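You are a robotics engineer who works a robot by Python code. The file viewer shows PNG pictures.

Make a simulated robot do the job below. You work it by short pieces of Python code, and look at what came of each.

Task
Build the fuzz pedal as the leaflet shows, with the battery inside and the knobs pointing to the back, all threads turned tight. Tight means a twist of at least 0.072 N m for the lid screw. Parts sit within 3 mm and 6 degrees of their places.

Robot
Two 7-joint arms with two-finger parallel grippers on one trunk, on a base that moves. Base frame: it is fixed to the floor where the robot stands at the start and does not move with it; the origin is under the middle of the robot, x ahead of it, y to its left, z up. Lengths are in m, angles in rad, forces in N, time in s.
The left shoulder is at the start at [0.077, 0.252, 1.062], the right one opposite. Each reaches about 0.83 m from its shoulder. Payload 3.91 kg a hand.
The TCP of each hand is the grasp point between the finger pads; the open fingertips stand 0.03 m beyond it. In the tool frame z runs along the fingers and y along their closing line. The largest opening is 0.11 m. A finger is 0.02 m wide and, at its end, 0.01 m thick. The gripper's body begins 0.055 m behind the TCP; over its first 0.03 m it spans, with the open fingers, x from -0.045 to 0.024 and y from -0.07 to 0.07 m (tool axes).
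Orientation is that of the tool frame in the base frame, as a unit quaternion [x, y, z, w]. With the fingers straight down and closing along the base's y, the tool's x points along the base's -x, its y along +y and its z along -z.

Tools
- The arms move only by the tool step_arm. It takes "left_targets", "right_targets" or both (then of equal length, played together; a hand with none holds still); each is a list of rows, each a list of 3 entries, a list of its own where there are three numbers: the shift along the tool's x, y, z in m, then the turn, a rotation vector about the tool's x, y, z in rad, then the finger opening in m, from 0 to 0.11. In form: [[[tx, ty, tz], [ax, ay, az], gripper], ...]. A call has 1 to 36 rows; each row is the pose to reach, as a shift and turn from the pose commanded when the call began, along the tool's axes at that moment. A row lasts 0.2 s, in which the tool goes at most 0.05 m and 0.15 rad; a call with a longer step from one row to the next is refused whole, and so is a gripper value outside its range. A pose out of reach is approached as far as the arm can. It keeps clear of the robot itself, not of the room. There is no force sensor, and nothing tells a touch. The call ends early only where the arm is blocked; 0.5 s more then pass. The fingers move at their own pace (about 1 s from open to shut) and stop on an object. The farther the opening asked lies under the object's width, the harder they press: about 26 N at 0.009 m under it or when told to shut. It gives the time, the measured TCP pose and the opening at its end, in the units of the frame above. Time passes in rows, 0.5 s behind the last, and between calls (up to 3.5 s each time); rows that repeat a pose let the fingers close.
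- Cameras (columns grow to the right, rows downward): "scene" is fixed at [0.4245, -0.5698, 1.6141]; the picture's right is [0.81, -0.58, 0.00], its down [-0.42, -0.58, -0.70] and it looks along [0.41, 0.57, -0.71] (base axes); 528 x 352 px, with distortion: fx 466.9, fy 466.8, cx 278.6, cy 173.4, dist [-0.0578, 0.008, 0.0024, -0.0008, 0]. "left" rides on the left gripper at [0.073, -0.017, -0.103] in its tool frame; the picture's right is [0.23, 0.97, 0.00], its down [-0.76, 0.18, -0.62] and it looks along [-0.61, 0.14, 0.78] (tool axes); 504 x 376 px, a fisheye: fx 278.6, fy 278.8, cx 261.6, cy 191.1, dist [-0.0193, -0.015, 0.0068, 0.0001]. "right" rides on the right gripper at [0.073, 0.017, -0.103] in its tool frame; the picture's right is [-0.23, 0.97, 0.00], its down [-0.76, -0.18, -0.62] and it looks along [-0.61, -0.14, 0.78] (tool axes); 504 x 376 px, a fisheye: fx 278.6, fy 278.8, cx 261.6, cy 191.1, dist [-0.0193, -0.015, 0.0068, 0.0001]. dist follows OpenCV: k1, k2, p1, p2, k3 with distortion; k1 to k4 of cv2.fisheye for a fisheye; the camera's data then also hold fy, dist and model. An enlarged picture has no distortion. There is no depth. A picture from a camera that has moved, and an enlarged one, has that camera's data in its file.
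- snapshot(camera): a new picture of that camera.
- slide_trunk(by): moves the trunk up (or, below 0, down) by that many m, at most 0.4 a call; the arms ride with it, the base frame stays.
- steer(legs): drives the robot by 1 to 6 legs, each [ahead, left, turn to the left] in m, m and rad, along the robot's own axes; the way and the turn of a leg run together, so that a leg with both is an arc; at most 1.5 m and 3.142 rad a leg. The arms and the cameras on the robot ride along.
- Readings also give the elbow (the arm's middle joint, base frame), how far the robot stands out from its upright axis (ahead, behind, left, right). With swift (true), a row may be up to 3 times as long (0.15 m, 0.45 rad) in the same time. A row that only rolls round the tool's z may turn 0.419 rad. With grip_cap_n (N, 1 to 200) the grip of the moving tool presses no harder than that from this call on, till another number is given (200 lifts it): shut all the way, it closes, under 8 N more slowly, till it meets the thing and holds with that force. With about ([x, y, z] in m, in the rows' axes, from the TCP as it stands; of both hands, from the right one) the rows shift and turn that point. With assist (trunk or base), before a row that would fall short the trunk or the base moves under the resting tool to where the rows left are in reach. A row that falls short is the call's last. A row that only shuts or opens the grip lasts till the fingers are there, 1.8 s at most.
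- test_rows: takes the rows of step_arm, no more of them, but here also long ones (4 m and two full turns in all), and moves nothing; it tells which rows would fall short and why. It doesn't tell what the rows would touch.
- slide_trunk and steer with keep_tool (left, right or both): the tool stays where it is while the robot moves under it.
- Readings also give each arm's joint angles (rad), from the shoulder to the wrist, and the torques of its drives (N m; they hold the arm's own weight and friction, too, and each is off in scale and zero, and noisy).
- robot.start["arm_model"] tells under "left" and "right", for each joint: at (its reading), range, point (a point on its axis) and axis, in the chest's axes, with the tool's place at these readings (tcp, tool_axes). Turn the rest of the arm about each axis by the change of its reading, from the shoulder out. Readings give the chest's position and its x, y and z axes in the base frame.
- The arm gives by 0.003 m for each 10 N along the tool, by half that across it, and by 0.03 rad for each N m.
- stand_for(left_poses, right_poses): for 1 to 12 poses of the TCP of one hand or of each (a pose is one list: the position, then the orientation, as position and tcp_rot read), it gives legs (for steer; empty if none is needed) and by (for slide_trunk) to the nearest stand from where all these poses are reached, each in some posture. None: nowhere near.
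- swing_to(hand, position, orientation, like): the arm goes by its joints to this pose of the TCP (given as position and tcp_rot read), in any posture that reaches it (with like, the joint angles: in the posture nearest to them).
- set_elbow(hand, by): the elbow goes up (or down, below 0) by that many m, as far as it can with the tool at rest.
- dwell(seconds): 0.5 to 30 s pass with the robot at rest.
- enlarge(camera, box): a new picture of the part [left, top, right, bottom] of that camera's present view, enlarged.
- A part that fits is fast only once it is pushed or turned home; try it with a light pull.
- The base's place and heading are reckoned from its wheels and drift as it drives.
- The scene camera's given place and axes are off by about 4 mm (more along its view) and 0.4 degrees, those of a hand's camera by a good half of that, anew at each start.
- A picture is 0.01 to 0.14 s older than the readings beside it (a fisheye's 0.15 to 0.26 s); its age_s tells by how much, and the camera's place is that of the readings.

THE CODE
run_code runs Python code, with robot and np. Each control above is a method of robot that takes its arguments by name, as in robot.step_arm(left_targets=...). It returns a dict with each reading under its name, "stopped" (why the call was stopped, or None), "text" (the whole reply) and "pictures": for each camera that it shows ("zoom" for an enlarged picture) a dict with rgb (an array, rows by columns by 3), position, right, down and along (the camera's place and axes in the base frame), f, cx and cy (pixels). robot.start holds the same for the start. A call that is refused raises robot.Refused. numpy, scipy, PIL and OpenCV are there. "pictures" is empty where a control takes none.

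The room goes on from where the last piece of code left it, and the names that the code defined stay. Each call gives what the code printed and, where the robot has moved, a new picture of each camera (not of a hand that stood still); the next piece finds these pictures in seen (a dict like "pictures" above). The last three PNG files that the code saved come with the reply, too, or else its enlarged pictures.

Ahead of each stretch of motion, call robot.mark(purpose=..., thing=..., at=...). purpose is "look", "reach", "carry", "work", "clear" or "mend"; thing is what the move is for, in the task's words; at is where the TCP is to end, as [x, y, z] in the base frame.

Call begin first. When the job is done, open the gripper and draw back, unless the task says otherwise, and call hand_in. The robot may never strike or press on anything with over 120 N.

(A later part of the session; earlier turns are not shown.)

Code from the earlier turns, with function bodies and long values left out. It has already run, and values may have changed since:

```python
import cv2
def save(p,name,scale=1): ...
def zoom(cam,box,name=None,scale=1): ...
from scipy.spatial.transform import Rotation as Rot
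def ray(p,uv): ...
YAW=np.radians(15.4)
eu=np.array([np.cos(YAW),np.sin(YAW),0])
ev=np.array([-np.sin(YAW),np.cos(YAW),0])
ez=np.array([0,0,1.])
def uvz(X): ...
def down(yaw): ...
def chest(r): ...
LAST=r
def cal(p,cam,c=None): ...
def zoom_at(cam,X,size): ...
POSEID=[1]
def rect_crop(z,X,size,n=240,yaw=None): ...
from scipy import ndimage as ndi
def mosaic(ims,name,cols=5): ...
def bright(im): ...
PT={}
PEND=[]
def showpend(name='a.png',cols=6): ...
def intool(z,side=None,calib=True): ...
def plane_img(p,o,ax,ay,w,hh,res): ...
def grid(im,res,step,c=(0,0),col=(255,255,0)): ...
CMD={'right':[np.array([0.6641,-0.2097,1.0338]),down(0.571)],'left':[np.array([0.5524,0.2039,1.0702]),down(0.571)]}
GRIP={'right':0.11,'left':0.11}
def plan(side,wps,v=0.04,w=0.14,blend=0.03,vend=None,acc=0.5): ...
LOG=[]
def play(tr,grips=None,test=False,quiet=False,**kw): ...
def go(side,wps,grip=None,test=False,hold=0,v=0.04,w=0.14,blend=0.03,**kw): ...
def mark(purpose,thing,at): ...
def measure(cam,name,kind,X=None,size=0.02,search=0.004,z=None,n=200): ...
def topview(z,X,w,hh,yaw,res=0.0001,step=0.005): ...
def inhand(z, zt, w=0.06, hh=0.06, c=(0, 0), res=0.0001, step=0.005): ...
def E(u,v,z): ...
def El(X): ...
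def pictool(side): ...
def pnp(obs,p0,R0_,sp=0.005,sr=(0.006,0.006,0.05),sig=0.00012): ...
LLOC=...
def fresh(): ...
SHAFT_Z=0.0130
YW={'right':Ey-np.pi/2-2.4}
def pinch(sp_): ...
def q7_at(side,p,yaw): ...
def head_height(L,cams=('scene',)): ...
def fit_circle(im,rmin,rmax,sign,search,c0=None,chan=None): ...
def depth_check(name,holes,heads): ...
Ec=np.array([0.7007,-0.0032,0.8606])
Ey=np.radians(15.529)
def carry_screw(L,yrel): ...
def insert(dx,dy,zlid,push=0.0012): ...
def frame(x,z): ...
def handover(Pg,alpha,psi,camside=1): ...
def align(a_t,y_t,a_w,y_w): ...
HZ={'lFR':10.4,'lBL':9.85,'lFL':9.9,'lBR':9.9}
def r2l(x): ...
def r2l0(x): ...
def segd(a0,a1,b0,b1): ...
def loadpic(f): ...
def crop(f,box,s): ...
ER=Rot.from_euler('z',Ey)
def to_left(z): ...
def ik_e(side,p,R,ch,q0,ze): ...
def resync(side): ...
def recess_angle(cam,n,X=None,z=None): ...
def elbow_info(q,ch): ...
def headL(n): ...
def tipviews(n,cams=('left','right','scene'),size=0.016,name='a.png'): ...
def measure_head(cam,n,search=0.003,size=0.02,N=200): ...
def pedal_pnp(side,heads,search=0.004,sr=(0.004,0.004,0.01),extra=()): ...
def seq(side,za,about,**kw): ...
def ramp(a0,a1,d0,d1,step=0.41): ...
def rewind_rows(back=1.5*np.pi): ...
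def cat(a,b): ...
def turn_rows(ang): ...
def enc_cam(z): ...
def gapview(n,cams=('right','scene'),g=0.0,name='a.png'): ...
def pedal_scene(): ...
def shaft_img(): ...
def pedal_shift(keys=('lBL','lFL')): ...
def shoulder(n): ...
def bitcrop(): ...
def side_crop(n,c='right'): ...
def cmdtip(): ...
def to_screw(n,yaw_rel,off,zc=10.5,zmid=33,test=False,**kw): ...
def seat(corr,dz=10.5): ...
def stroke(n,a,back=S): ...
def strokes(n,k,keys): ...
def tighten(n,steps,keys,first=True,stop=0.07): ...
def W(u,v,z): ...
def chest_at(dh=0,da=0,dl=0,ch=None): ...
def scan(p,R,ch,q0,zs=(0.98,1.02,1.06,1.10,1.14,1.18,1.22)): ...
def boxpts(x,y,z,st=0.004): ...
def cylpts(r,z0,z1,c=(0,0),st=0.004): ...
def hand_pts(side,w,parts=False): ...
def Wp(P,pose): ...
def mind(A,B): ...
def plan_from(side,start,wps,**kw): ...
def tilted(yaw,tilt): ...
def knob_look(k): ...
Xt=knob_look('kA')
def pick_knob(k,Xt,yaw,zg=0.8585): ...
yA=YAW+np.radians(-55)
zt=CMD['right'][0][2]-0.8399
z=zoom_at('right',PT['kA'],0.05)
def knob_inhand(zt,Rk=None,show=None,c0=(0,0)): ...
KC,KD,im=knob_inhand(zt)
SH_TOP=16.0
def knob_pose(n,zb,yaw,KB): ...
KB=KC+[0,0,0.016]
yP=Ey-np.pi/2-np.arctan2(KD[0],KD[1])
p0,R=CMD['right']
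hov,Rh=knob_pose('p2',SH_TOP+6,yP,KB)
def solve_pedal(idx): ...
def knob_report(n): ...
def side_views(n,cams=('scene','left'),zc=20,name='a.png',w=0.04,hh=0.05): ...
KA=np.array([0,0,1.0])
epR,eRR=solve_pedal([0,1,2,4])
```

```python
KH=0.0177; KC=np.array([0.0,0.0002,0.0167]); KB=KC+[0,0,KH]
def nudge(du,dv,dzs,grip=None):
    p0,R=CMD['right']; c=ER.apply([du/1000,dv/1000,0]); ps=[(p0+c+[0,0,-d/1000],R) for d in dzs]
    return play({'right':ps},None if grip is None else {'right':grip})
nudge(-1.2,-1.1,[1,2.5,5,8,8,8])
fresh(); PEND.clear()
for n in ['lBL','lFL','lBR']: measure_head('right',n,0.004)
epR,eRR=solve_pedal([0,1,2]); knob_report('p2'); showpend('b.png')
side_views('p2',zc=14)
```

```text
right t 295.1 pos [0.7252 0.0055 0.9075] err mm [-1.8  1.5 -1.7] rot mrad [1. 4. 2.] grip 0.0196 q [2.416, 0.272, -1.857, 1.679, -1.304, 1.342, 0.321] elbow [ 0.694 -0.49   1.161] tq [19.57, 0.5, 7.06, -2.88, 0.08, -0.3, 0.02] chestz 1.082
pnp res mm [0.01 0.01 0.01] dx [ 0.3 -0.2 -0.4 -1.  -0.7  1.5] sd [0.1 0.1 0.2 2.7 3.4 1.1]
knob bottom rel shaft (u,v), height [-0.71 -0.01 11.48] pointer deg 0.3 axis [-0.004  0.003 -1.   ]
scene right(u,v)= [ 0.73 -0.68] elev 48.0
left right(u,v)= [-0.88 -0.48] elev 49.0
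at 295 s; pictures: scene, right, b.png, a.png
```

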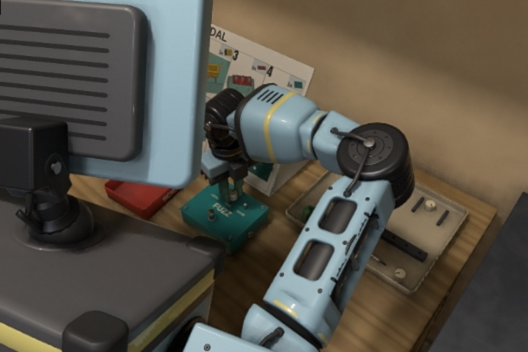

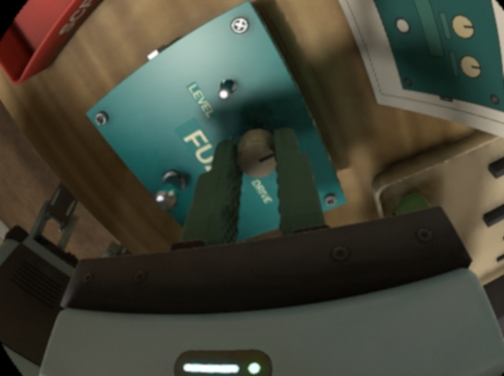

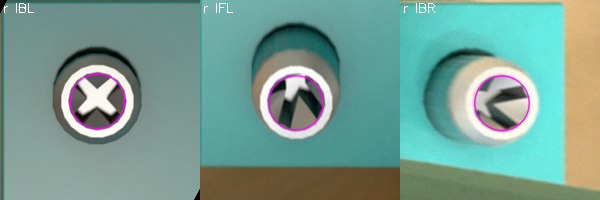

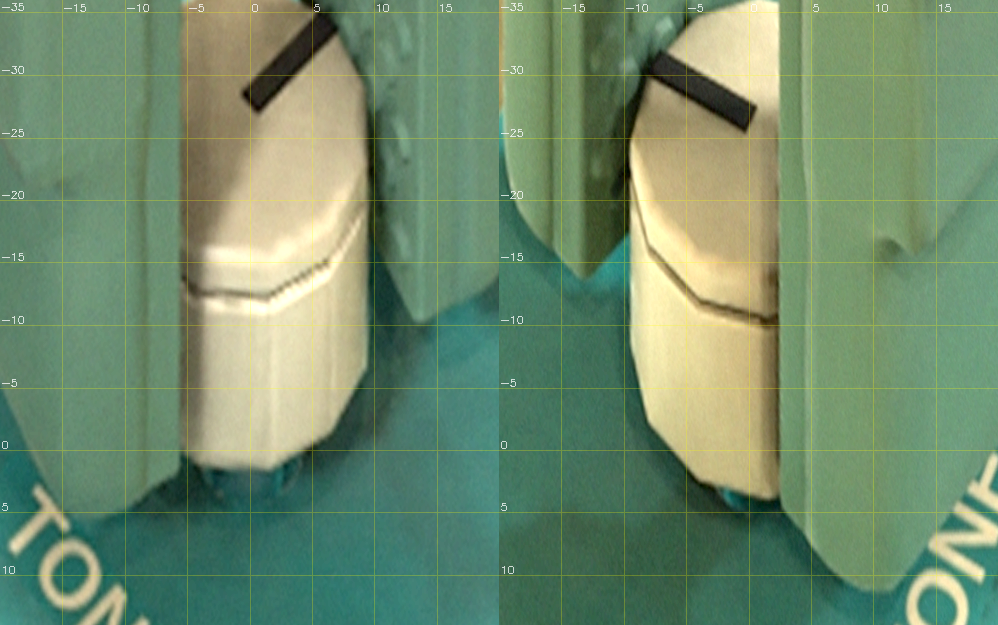

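```python
mark('work','knob',CMD['right'][0]-[0,0,0.009])
nudge(0,0,[2.5,6,9.5,12,12,12])
def knob_check(n,heads=('lBL','lFL','lBR'),zc=10,cams=('scene','left')):
    global epR,eRR
    fresh(); PEND.clear()
    for h_ in heads: measure_head('right',h_,0.004)
    epR,eRR=solve_pedal(range(len(PEND))); d=knob_report(n); showpend('b.png'); side_views(n,cams,zc=zc); return d
knob_check('p2'); C,D,im=knob_inhand(KC[2]); save(im,'c.png')
```

```text
right t 296.4 pos [0.7273 0.0038 0.9005] err mm [ 0.3 -0.2  3.3] rot mrad [3. 3. 2.] grip 0.0196 q [2.402, 0.271, -1.866, 1.682, -1.319, 1.33, 0.328] elbow [ 0.695 -0.487  1.156] tq [16.84, -0.17, 5.87, -2.0, 0.19, -0.71, 0.13] chestz 1.082
pnp res mm [0.01 0.   0.01] dx [ 0.4  0.2 -1.9 -0.9 -0.7  2.8] sd [0.1 0.1 0.2 2.6 3.4 1.1]
knob bottom rel shaft (u,v), height [-0.75 -0.86  2.96] pointer deg 0.3 axis [ 0.0004  0.0039 -1.    ]
scene right(u,v)= [ 0.73 -0.68] elev 49.0
left right(u,v)= [-0.88 -0.48] elev 50.0
knob top in tool [ 0.21 -0.11 16.7 ] pointer deg from y 21.3
at 296 s; pictures: scene, right, b.png, a.png, c.png
```

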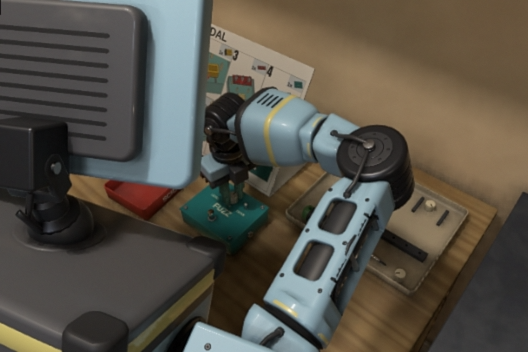

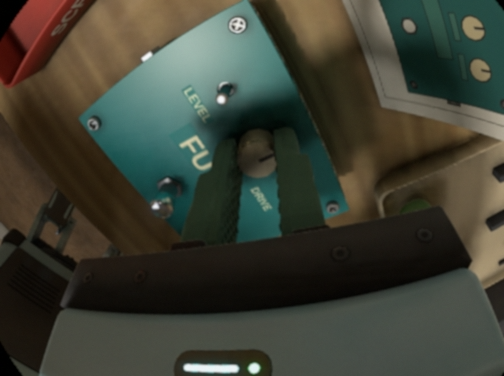

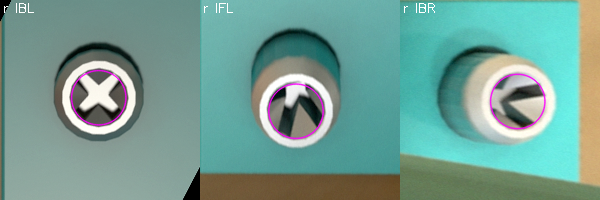

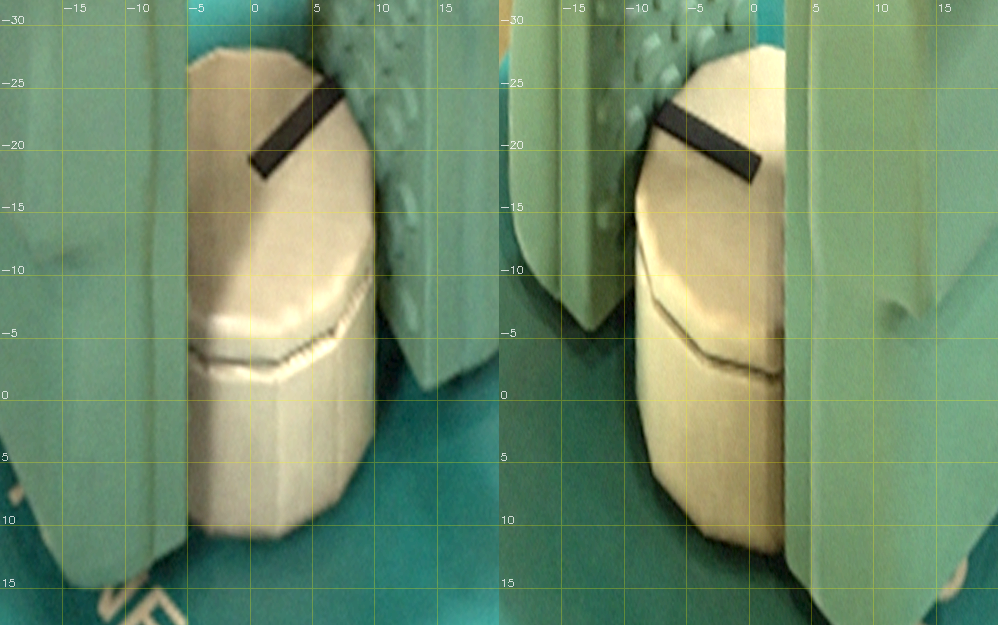

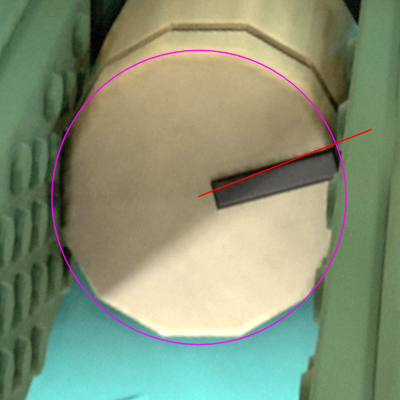

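```python
ZSEAT=CMD['right'][0][2]
nudge(0,0,[2.5,2.5,2.5])
fresh(); PEND.clear()
for h_ in ('lBL','lFL','lBR'): measure_head('right',h_,0.004)
epR,eRR=solve_pedal([0,1,2]); knob_report('p2')
z1=zoom_at('scene',E(28,0,10),0.16); 
nudge(0,0,[-4,-8,-8,-8])
knob_check('p2')
z2=zoom_at('scene',E(28,0,10),0.16); save(np.hstack([z1['rgb'],z2['rgb']]),'c.png')
```

```text
right t 297.1 pos [0.7273 0.0037 0.9005] err mm [ 0.3 -0.3  5.8] rot mrad [6. 3. 2.] grip 0.0196 q [2.402, 0.274, -1.864, 1.686, -1.321, 1.328, 0.328] elbow [ 0.695 -0.492  1.157] tq [15.06, -0.68, 4.89, -1.58, 0.32, -0.13, 0.15] chestz 1.082
pnp res mm [0.01 0.01 0.01] dx [ 0.2 -0.1 -0.7  0.5  0.2  2.3] sd [0.1 0.1 0.2 2.6 3.4 1.1]
knob bottom rel shaft (u,v), height [-0.77 -0.84  2.91] pointer deg 0.3 axis [ 0.0004  0.006  -1.    ]
right t 298.0 pos [0.7266 0.0035 0.9017] err mm [-0.4 -0.5 -1. ] rot mrad [1. 4. 2.] grip 0.0196 q [2.403, 0.274, -1.862, 1.684, -1.318, 1.333, 0.326] elbow [ 0.695 -0.492  1.157] tq [21.14, 0.7, 8.2, -3.85, -0.03, -0.02, 0.12] chestz 1.0819
pnp res mm [0. 0. 0.] dx [ 0.7 -1.  -1.1  0.1 -0.   1.8] sd [0.1 0.1 0.2 2.6 3.4 1.1]
knob bottom rel shaft (u,v), height [-0.52 -0.81  4.04] pointer deg 0.3 axis [-0.0034  0.0041 -1.    ]
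scene right(u,v)= [ 0.73 -0.68] elev 49.0
left right(u,v)= [-0.88 -0.48] elev 50.0
at 298 s; pictures: scene, b.png, a.png, c.png
```

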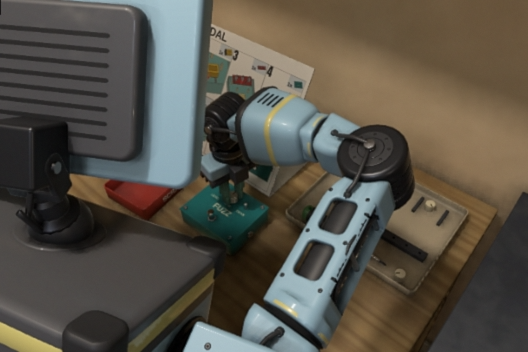

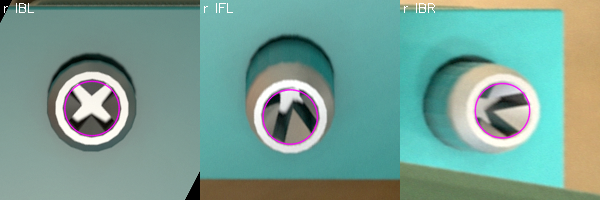

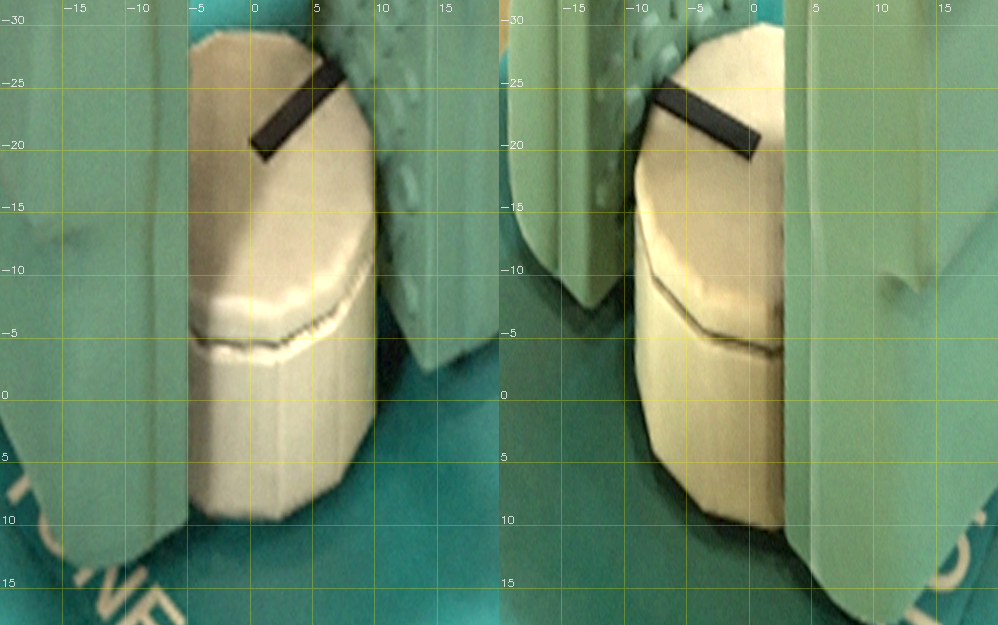

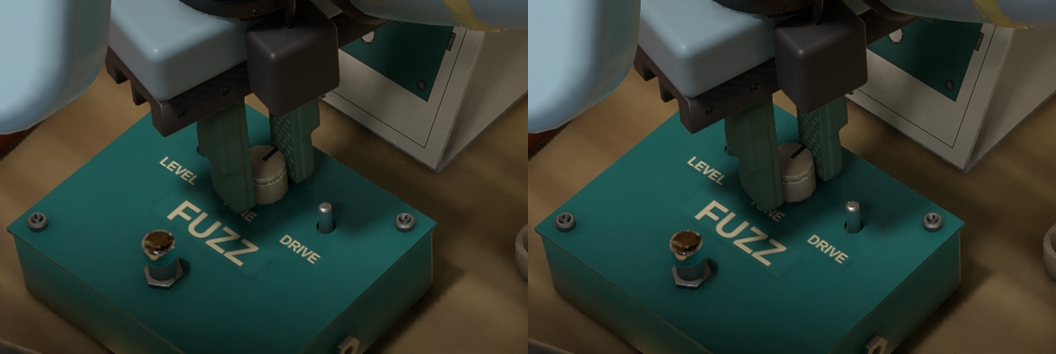

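```python
nudge(0,0,[-2.2,-2.2,-2.2])
knob_check('p2')
z3=zoom_at('scene',E(28,0,10),0.16); save(np.hstack([z1['rgb'],z3['rgb']]),'c.png',1.5)
```

```text
right t 298.7 pos [0.727  0.0049 0.9032] err mm [ 0.   0.9 -1.7] rot mrad [3. 0. 2.] grip 0.0196 q [2.407, 0.274, -1.861, 1.686, -1.318, 1.335, 0.328] elbow [ 0.696 -0.491  1.155] tq [21.84, 0.63, 8.59, -4.61, 0.14, -0.19, 0.13] chestz 1.082
pnp res mm [0.16 0.16 0.14] dx [ -0.2  -1.2  -2.6 -13.9  -8.3   0.9] sd [0.1 0.1 0.2 2.6 3.5 1.1]
knob bottom rel shaft (u,v), height [-0.   -0.73  4.45] pointer deg 0.3 axis [-0.0101  0.0163 -0.9998]
scene right(u,v)= [ 0.73 -0.68] elev 49.0
left right(u,v)= [-0.88 -0.48] elev 50.0
at 299 s; pictures: scene, b.png, a.png, c.png
```

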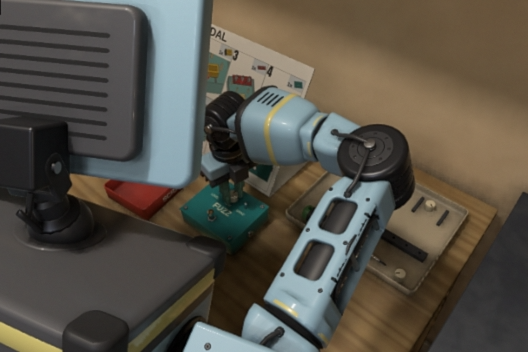

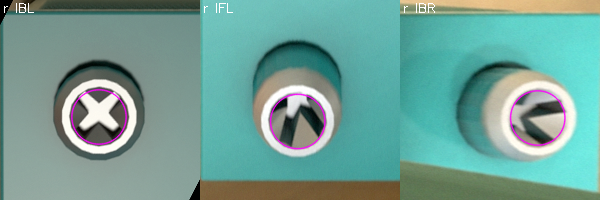

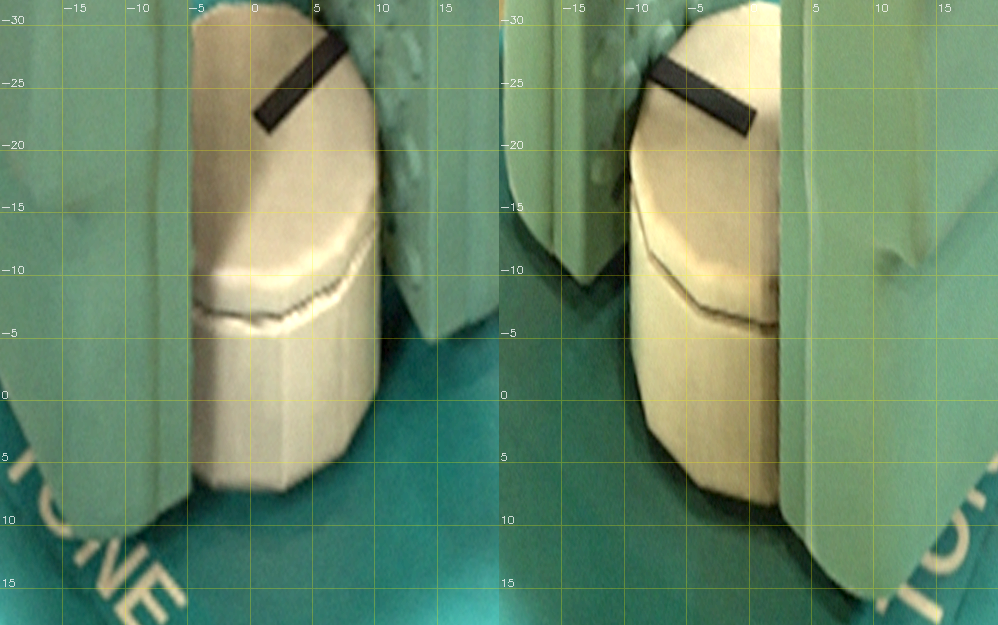

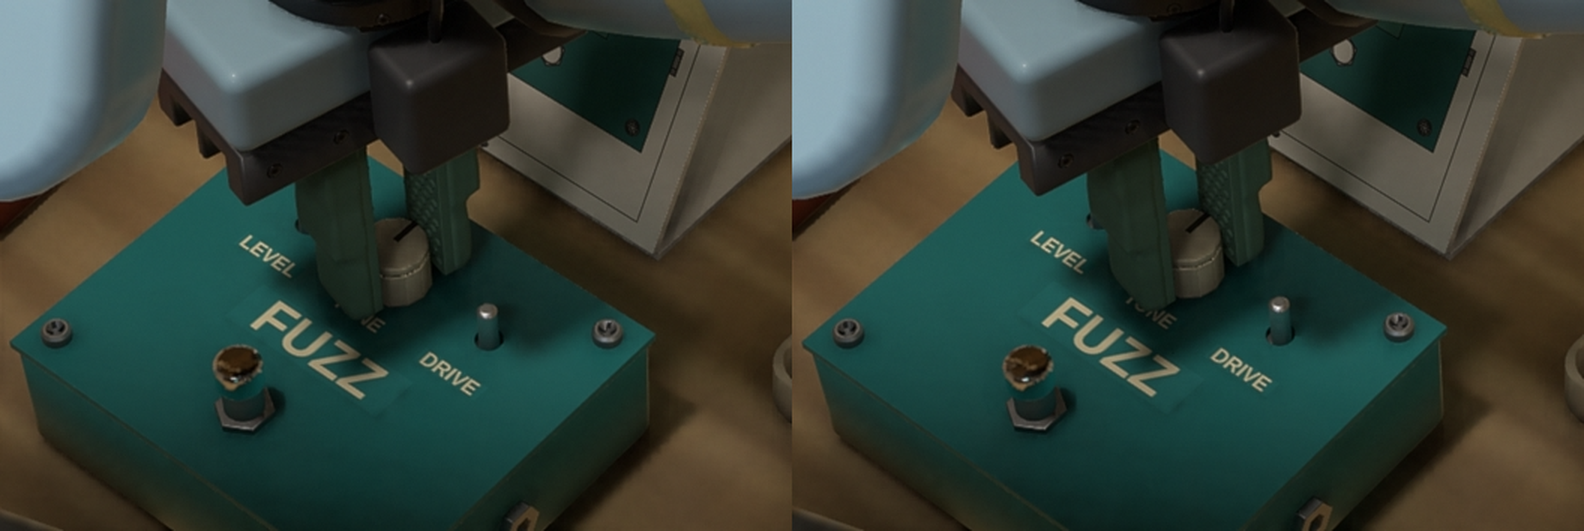

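```python
def pointer_world(cam,k):
    z=zoom_at(cam,PT[k],0.036); res=0.00007; im=rect_crop(z,PT[k],0.028,400); n=400
    g=im.astype(float).mean(2); yy,xx=np.mgrid[:n,:n]; rr=np.hypot(xx-n/2,yy-n/2)*res; top=np.median(g[rr<0.006])
    m=(g<0.5*top)&(rr<0.0095); lab,kk=ndi.label(ndi.binary_opening(m,iterations=3))
    best=min(range(1,kk+1),key=lambda j:rr[lab==j].min()+(1 if (lab==j).sum()<1200 else 0)); P=np.c_[xx[lab==best],yy[lab==best]].astype(float); mu=P.mean(0)
    w,V=np.linalg.eigh(np.cov((P-mu).T)); d=V[:,1]*np.sign(V[:,1]@(mu-n/2)); a=np.arctan2(-d[0],-d[1])
    im=bright(im); cv2.line(im,tuple((mu-d*80).astype(int).tolist()),tuple((mu+d*120).astype(int).tolist()),(255,0,0),1,cv2.LINE_AA); return a,im
KTOP=0.8420; PEND.clear(); ims=[]; PA={}
for k in ['kB','kC']:
    X=PT[k].copy(); X[2]=KTOP; o=measure('scene',k,'knob',X=X,size=0.036,search=0.006); print(k,'old',uvz(PT[k]),'new',uvz(o['X'])); PT[k]=o['X'].copy()
    PA[k],im=pointer_world('scene',k); print(np.degrees(PA[k])); ims.append(im); ims.append(cv2.resize(topview(zoom_at('scene',PT[k],0.11),PT[k],0.1,0.1,YAW,res=0.00025,step=0.01),(400,400)))
mosaic(ims,'a.png',4)
```

```text
kB old [ 0.9811 -0.5139  0.8399] new [ 0.978  -0.5159  0.842 ]
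-134.50907611572953
kC old [ 0.7827 -0.5465  0.8399] new [ 0.7802 -0.549   0.842 ]
130.80027182887952
at 299 s; pictures: a.png
```

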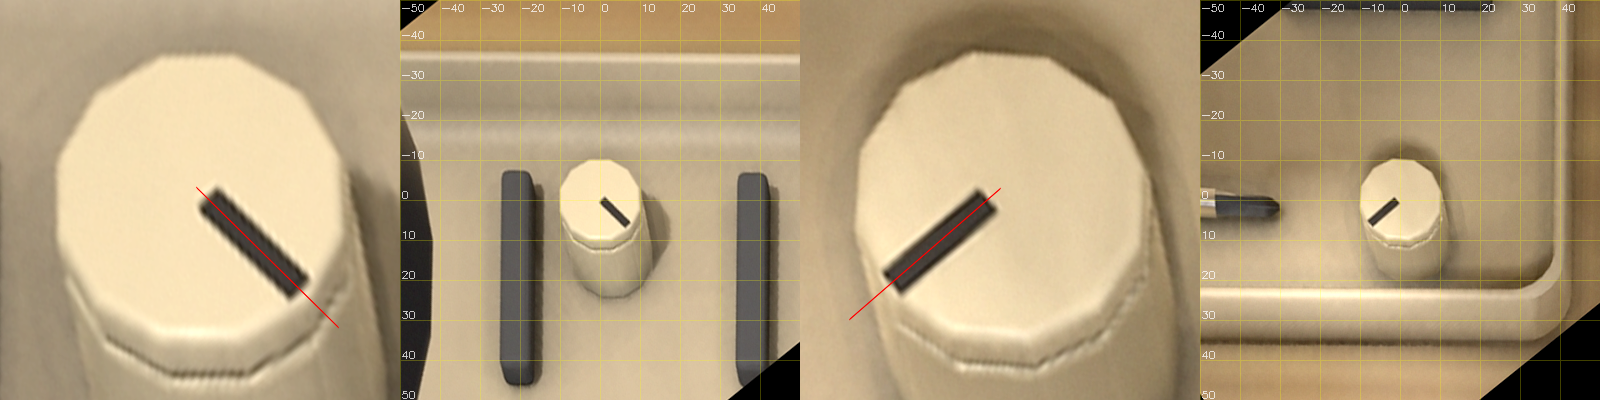

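```python
z=zoom('scene',[380,120,528,260]); z['cam']='scene'; z['pose']=POSEID[0]
X=W(1.02,-0.53,0.823); a=topview(z,X,0.24,0.2,YAW,res=0.0004,step=0.02); save(a,'a.png'); save(z,'b.png',1.5)
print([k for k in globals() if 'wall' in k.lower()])
print(max((uvz(l[1])[0],uvz(l[1]).round(3).tolist(),round(float(np.degrees(np.arctan2(*(-l[2].apply([1,0,0])@np.c_[eu,ev])[::-1]))))) for l in LOG if l[0]=='right'))
```

```text
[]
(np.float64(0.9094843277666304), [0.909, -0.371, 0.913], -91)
at 299 s; pictures: a.png, b.png
```

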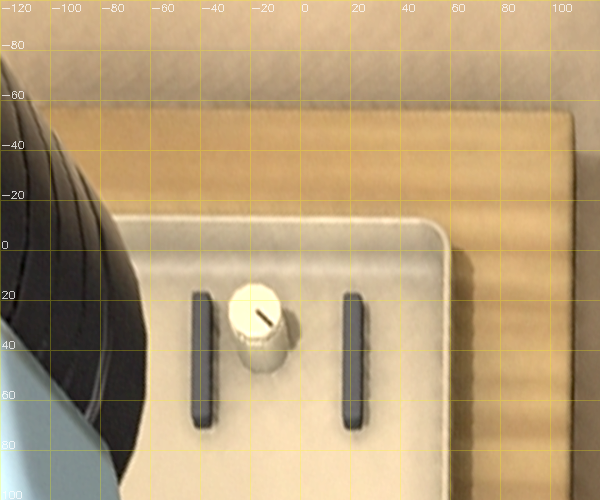

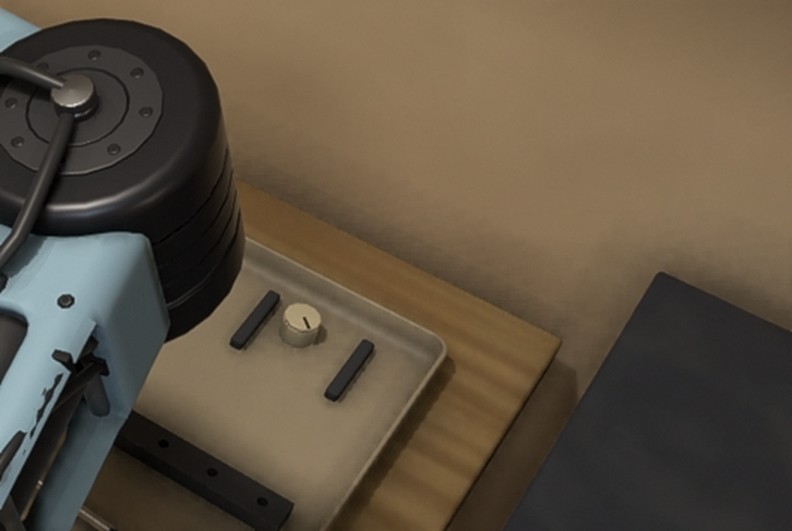

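```python
p0,R=CMD['right']; p1=p0-[0,0,0.0055]
mark('clear','knob',p1+[0,0,0.03])
play({'right':[(p0-[0,0,0.003],R),(p1,R),(p1,R),(p1+[0,0,0.002],R),(p1+[0,0,0.002],R)]},{'right':[0,0,0,0,0.030]})
yB=YAW+np.radians(-89.5); hov=np.r_[PT['kB'][:2],0.884]; p0,R=CMD['right']
mark('reach','knob',np.r_[hov[:2],0.859])
go('right',[(p0+[0,0,0.035],R),(W(0.78,-0.36,0.935),down(yB)),(np.r_[hov[:2]-0.012*eu[:2]+0.01*ev[:2],0.905],down(yB)),(hov,down(yB))],hold=2,v=0.045,blend=0.025); YW['right']=yB
print(elbow_info(LAST['right_joint angles'],chest(LAST)))
def knob_look(k):
    fresh(); PEND.clear()
    o=measure('right',k,'knob',size=0.036,search=0.006); tp,tR=pictool('right')
    o_,d_=ray(intool(o['z']),o['uv']); n_=tR.inv().apply(ez); s=((KTOP-(CMD['right'][0][2]+tp[2]+LAST['right_position'][2])/3)-o_@n_)/(d_@n_); Xt=o_+s*d_
    print('knob top in tool mm',(Xt*1000).round(1),'dia',round(o['r']*2000,2))
    save(np.hstack([inhand(zoom_at('right',PT[k],0.05),Xt[2],0.06,0.04,res=0.0001),cv2.resize(o['im'],(400,400))]),'a.png'); return Xt
Xt=knob_look('kB')
z=zoom_at('scene',E(28,0,10),0.16); save(z,'b.png',1.5)
```

```text
right t 300.1 pos [0.7273 0.0044 0.9013] err mm [ 0.3  0.4 -0.1] rot mrad [4. 1. 2.] grip 0.0299 q [2.402, 0.274, -1.861, 1.682, -1.321, 1.332, 0.328] elbow [ 0.695 -0.492  1.153] tq [19.72, 0.83, 6.99, -2.97, 0.04, -0.16, 0.14] chestz 1.082
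right t 303.4 pos [ 1.0798 -0.2346  0.8839] err mm [-0.1  3.1 -0.1] rot mrad [ 0. -3.  3.] grip 0.0299 q [2.272, 0.689, -1.887, 0.885, -1.344, 1.466, -1.114] elbow [ 0.693 -0.625  1.099] tq [21.42, -1.03, 5.22, -2.51, -0.03, -0.28, 0.15] chestz 1.079
elbow [ 0.691 -0.625  1.099] lowest 1.020 pole 0.273
knob top in tool mm [-0.3  1.6 41.9] dia 19.88
at 303 s; pictures: scene, right, a.png, b.png
```

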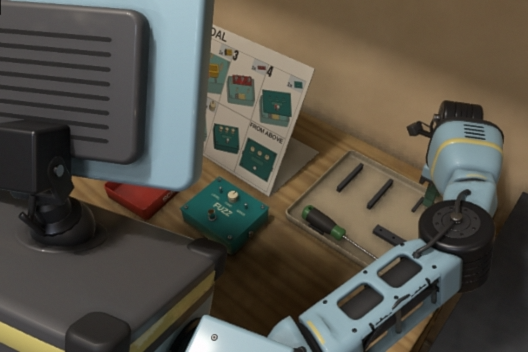

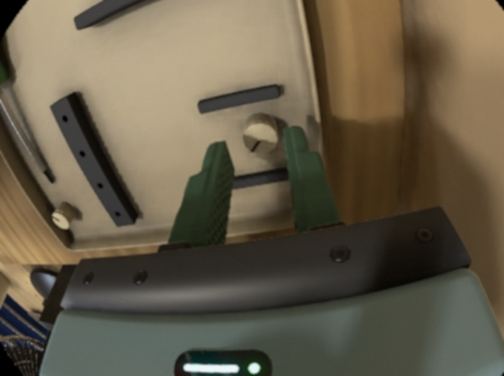

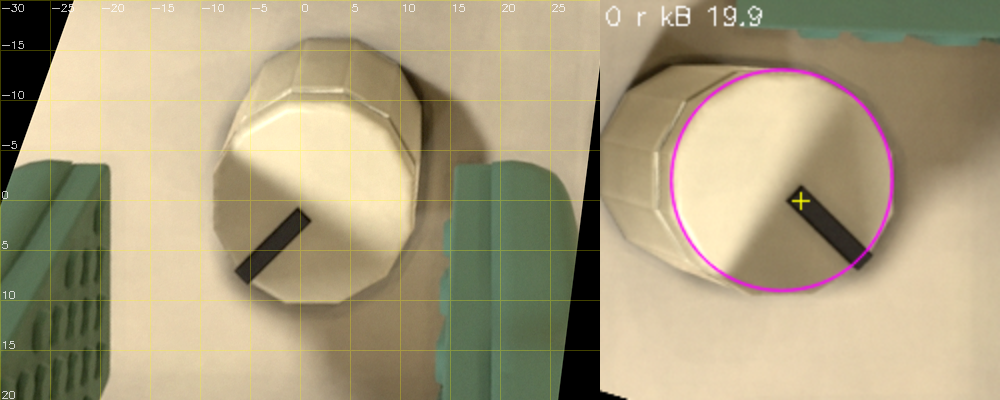

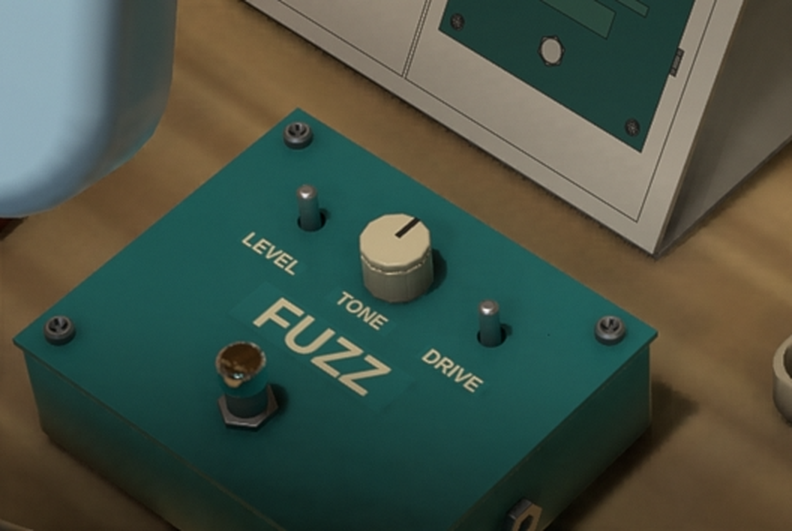

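```python
PEND.clear(); M={}
for n in ['lFL','lBL','lBR','lFR']:
    o=measure_head('scene',n,0.004); M[n]=El(o['X']); print(n,M[n].round(2))
for n in ['p1','p3']:
    o=measure('scene',n,'shaft',X=E(*(LLOC[n]*1000+[0,0,SH_TOP])),size=0.014,search=0.003); print(n,El(o['X']).round(2))
PT['k2']=E(28.1,0,21); o=measure('scene','k2','knob',size=0.036,search=0.004); print('k2',El(o['X']).round(2)); PT['k2']=o['X']
a,im=pointer_world('scene','k2'); print('pointer rel enclosure',np.degrees(a+YAW-Ey)); showpend('b.png',7)
side_views('p1',zc=10,w=0.03,hh=0.035,name='c.png')
pick_knob('kB',Xt,yB,zg=0.859)
zt=CMD['right'][0][2]-KTOP; KC,KD,im=knob_inhand(zt); save(im,'a.png')
```

```text
lFL [-48.55  62.7    7.45]
lBL [51.63 63.    7.45]
lBR [ 51.53 -62.13   7.45]
lFR [-48.42 -62.3    7.45]
p1 [29.58 37.26 16.  ]
p3 [ 29.63 -34.79  16.  ]
k2 [28.64  0.13 21.  ]
pointer rel enclosure -0.8084695466349863
scene right(u,v)= [ 0.76 -0.65] elev 47.0
left right(u,v)= [-0.84 -0.55] elev 53.0
right t 305.1 pos [ 1.0825 -0.2372  0.8578] err mm [ 0.6  0.2 -1.2] rot mrad [ 0. -3.  2.] grip 0.0199 q [2.224, 0.681, -1.885, 0.859, -1.349, 1.428, -1.127] elbow [ 0.693 -0.621  1.085] tq [21.63, -1.55, 5.23, -2.72, 0.06, -0.05, 0.12] chestz 1.079
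knob top in tool [ 0.48  0.16 17.  ] pointer deg from y -135.3
at 305 s; pictures: scene, right, b.png, c.png, a.png
```

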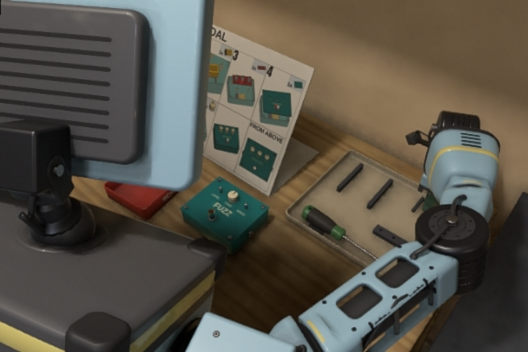

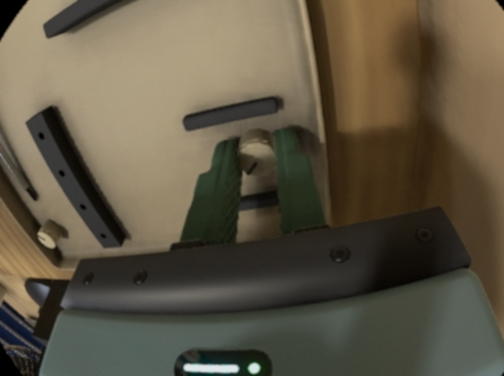

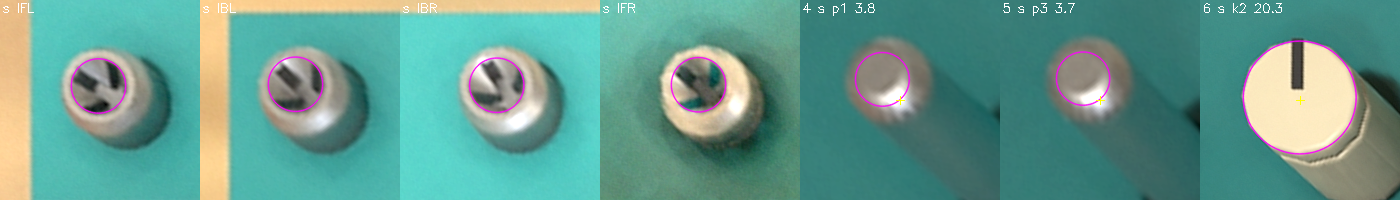

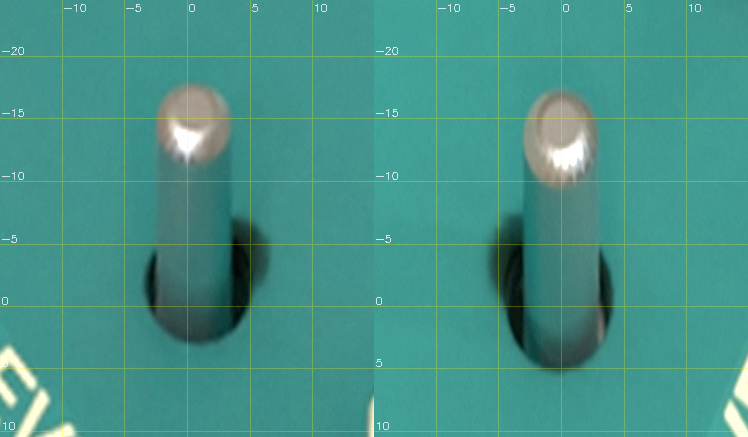

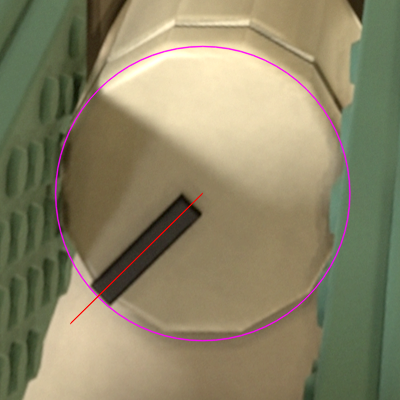

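```python
Ec=Ec+ER.apply([0.0013,0.00025,0]); print(El(E(1,2,3)))
for n in ['p1','p2','p3']: LLOC[n]=np.array([0.02715,LLOC[n][1],0.0])
SH_TOP=17.5; KC=np.array([0.0008,0.0002,0.0165]); KB=KC+[0,0,KH]
yP=Ey-np.pi/2-np.arctan2(KD[0],KD[1]); print(np.degrees(yP-Ey))
p0,R=CMD['right']; hov,Rh=knob_pose('p1',SH_TOP+6.5,yP,KB)
mark('carry','knob',knob_pose('p1',3,yP,KB)[0])
wps=[(p0+[0,0,0.04],R),(W(0.79,-0.35,0.94),down(0.42*yB+0.58*yP)),(np.r_[hov[:2]+0.006*eu[:2]-0.012*ev[:2],0.937],down(0.03*yB+0.97*yP)),(hov,Rh)]
go('right',wps,hold=2,v=0.045,w=0.145,blend=0.02); YW['right']=yP
print(elbow_info(LAST['right_joint angles'],chest(LAST)))
knob_check('p1',heads=('lBL','lFL','lFR','lBR'),zc=20)
```

```text
[1. 2. 3.]
45.34888676577635
right t 309.6 pos [0.7197 0.0407 0.9189] err mm [0.7 0.8 0.1] rot mrad [ 0.  0. -4.] grip 0.0199 q [2.3, 0.185, -1.703, 1.543, -1.391, 1.478, -2.293] elbow [ 0.697 -0.46   1.129] tq [20.34, 0.96, 6.88, -1.86, 0.08, -0.13, 0.14] chestz 1.0861
elbow [ 0.695 -0.459  1.132] lowest 1.054 pole 0.337
pnp res mm [0.74 0.58 0.46] dx [  0.5   0.4  -0.1 -17.1   3.8   1.6] sd [0.1 0.1 0.2 3.5 2.7 1.3]
knob bottom rel shaft (u,v), height [ 0.18  0.66 23.28] pointer deg 0.0 axis [ 0.0132 -0.0094 -0.9999]
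scene right(u,v)= [ 0.76 -0.65] elev 47.0
left right(u,v)= [-0.84 -0.55] elev 52.0
at 310 s; pictures: scene, right, b.png, a.png
```

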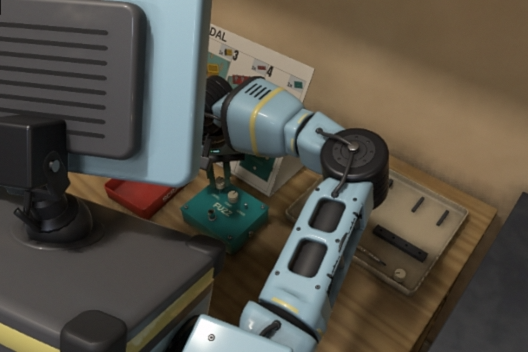

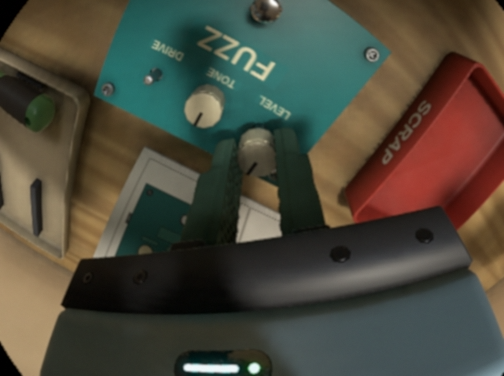

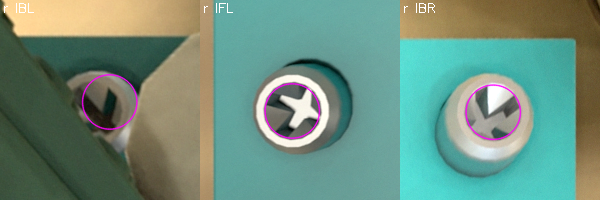

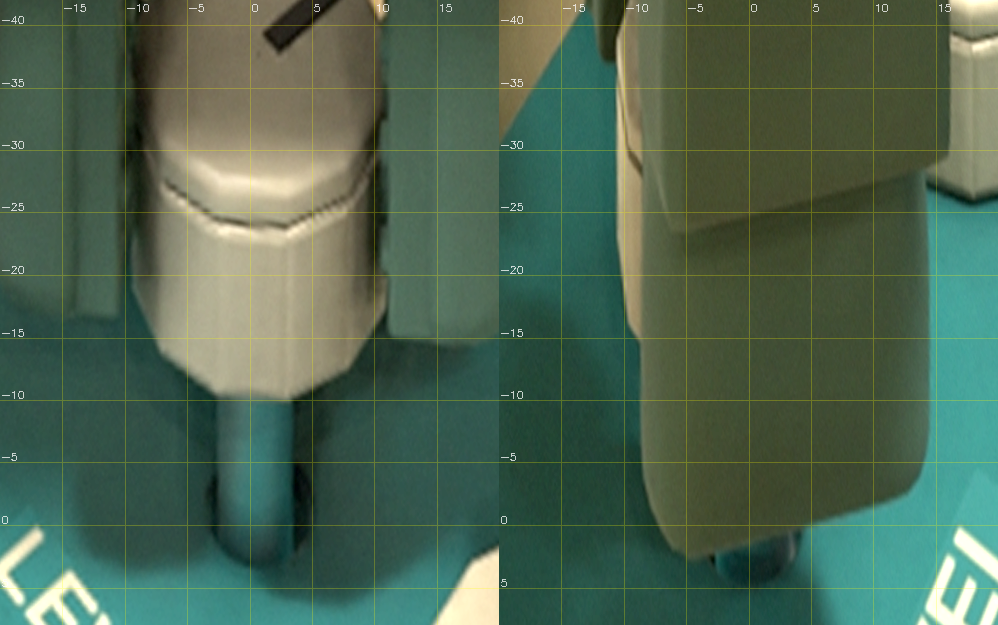

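```python
nudge(-0.55,-0.2,[1.5,4.5,8,10.5,10.5,10.5])
d=knob_check('p1',heads=('lFL','lBR'),zc=14)
```

```text
right t 310.9 pos [0.7178 0.042  0.9074] err mm [-0.7  2.4 -0.9] rot mrad [ 0.  0. -4.] grip 0.0199 q [2.283, 0.183, -1.714, 1.545, -1.407, 1.464, -2.288] elbow [ 0.697 -0.458  1.124] tq [20.13, 0.45, 6.59, -2.38, 0.19, -0.17, 0.03] chestz 1.0861
pnp res mm [0.01 0.01] dx [ 1.2  0.4 -1.8  0.1 -0.  -0. ] sd [0.1 0.2 0.2 4.  4.  1.4]
knob bottom rel shaft (u,v), height [-0.01  0.38 11.22] pointer deg -0.1 axis [ 0.0006 -0.0016 -1.    ]
scene right(u,v)= [ 0.76 -0.65] elev 47.0
left right(u,v)= [-0.84 -0.55] elev 53.0
at 311 s; pictures: scene, right, b.png, a.png
```

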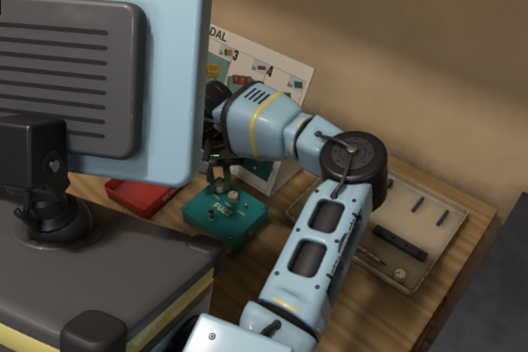

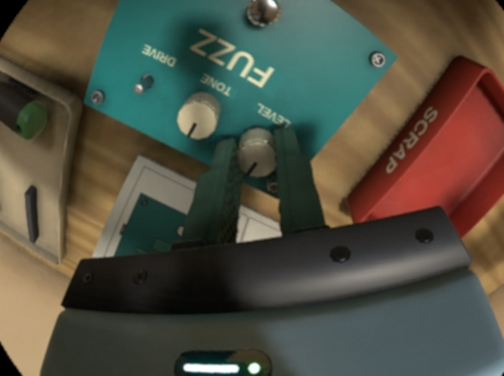

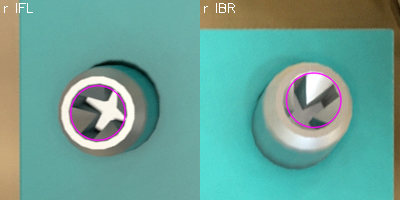

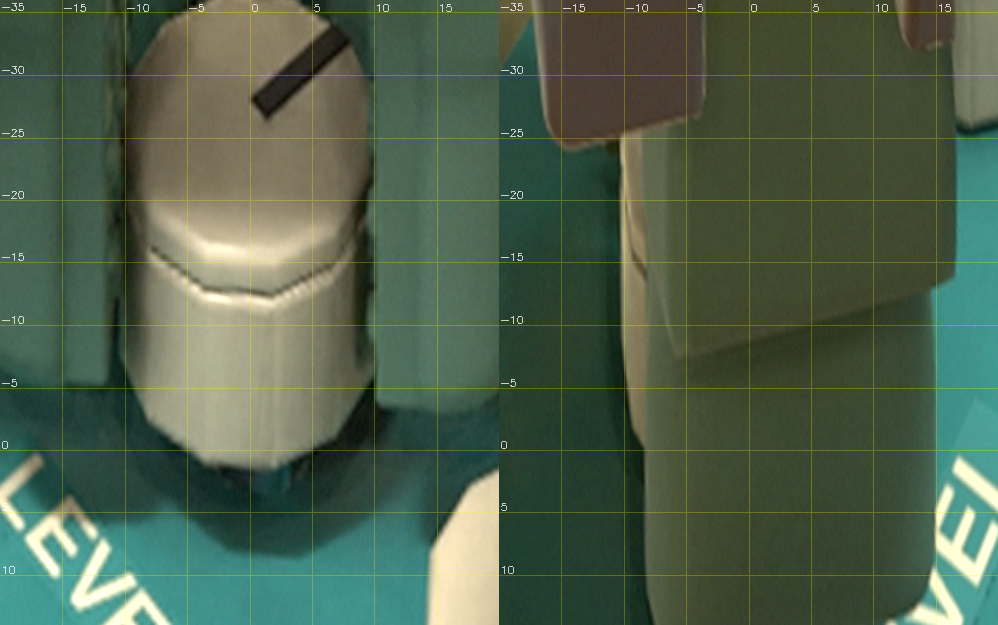

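```python
mark('work','knob',CMD['right'][0]-[0,0,0.0085])
nudge(0,0,[3,7,11,14.7,14.7,14.7])
d=knob_check('p1',heads=('lFL','lBR'),zc=10,cams=('scene',)); C,D,im=knob_inhand(KC[2]); save(im,'c.png')
```

```text
right t 312.2 pos [0.7184 0.0411 0.9007] err mm [-0.1  1.5  7.1] rot mrad [ 1. -2. -4.] grip 0.0199 q [2.269, 0.182, -1.721, 1.545, -1.422, 1.454, -2.286] elbow [ 0.692 -0.456  1.123] tq [14.36, -0.35, 4.24, -1.89, 0.04, -0.55, 0.1] chestz 1.0872
pnp res mm [0. 0.] dx [-0.2 -0.1 -0.2  0.   0.  -0.7] sd [0.1 0.2 0.2 4.  4.  1.4]
knob bottom rel shaft (u,v), height [0.03 0.18 3.83] pointer deg -0.2 axis [ 0.0014 -0.0003 -1.    ]
scene right(u,v)= [ 0.76 -0.65] elev 47.0
knob top in tool [-2.92 -1.35 16.5 ] pointer deg from y 166.1
at 312 s; pictures: scene, right, b.png, a.png, c.png
```

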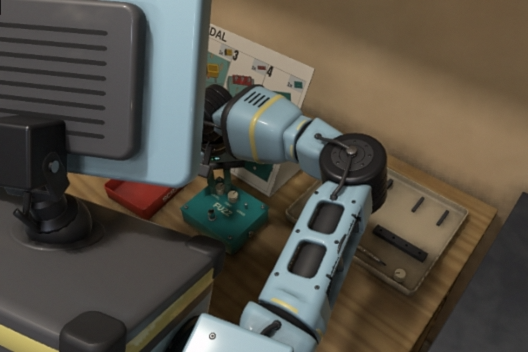

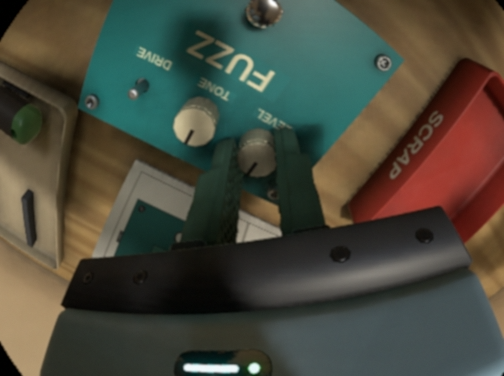

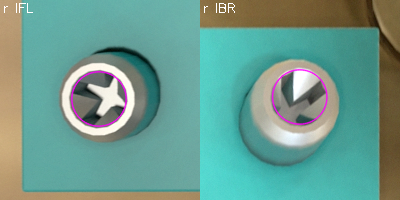

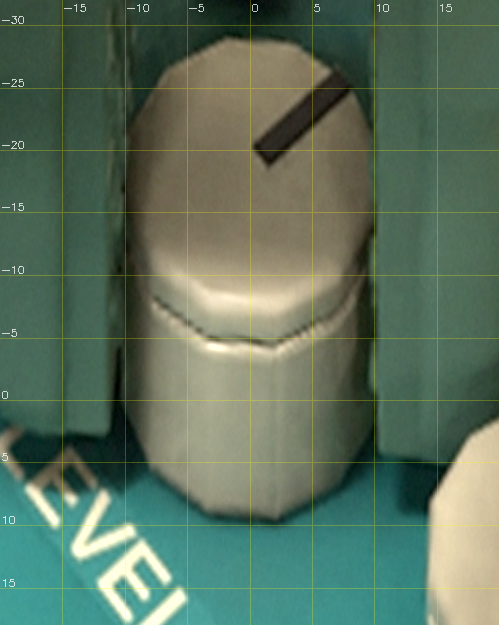

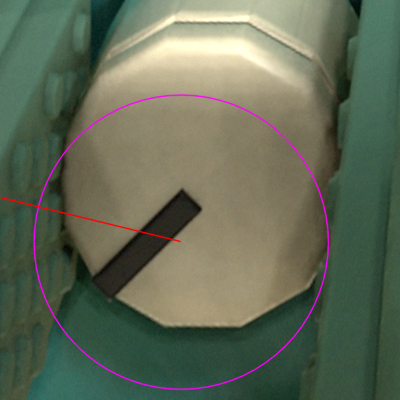

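```python
X=E(27.15,0,21.5); z=zoom_at('scene',E(27,18,15),0.075)
save(topview(z,E(27.15,18,21.5),0.064,0.044,Ey,res=0.00005,step=0.002),'a.png')
PEND.clear()
for n in ['lFL','lBR','lFR']:
    o=measure_head('scene',n,0.004); print(n,El(o['X']).round(2))
```

```text
lFL [-49.88  62.45   7.45]
lBR [ 50.3  -62.35   7.45]
lFR [-49.73 -62.5    7.45]
at 312 s; pictures: a.png
```

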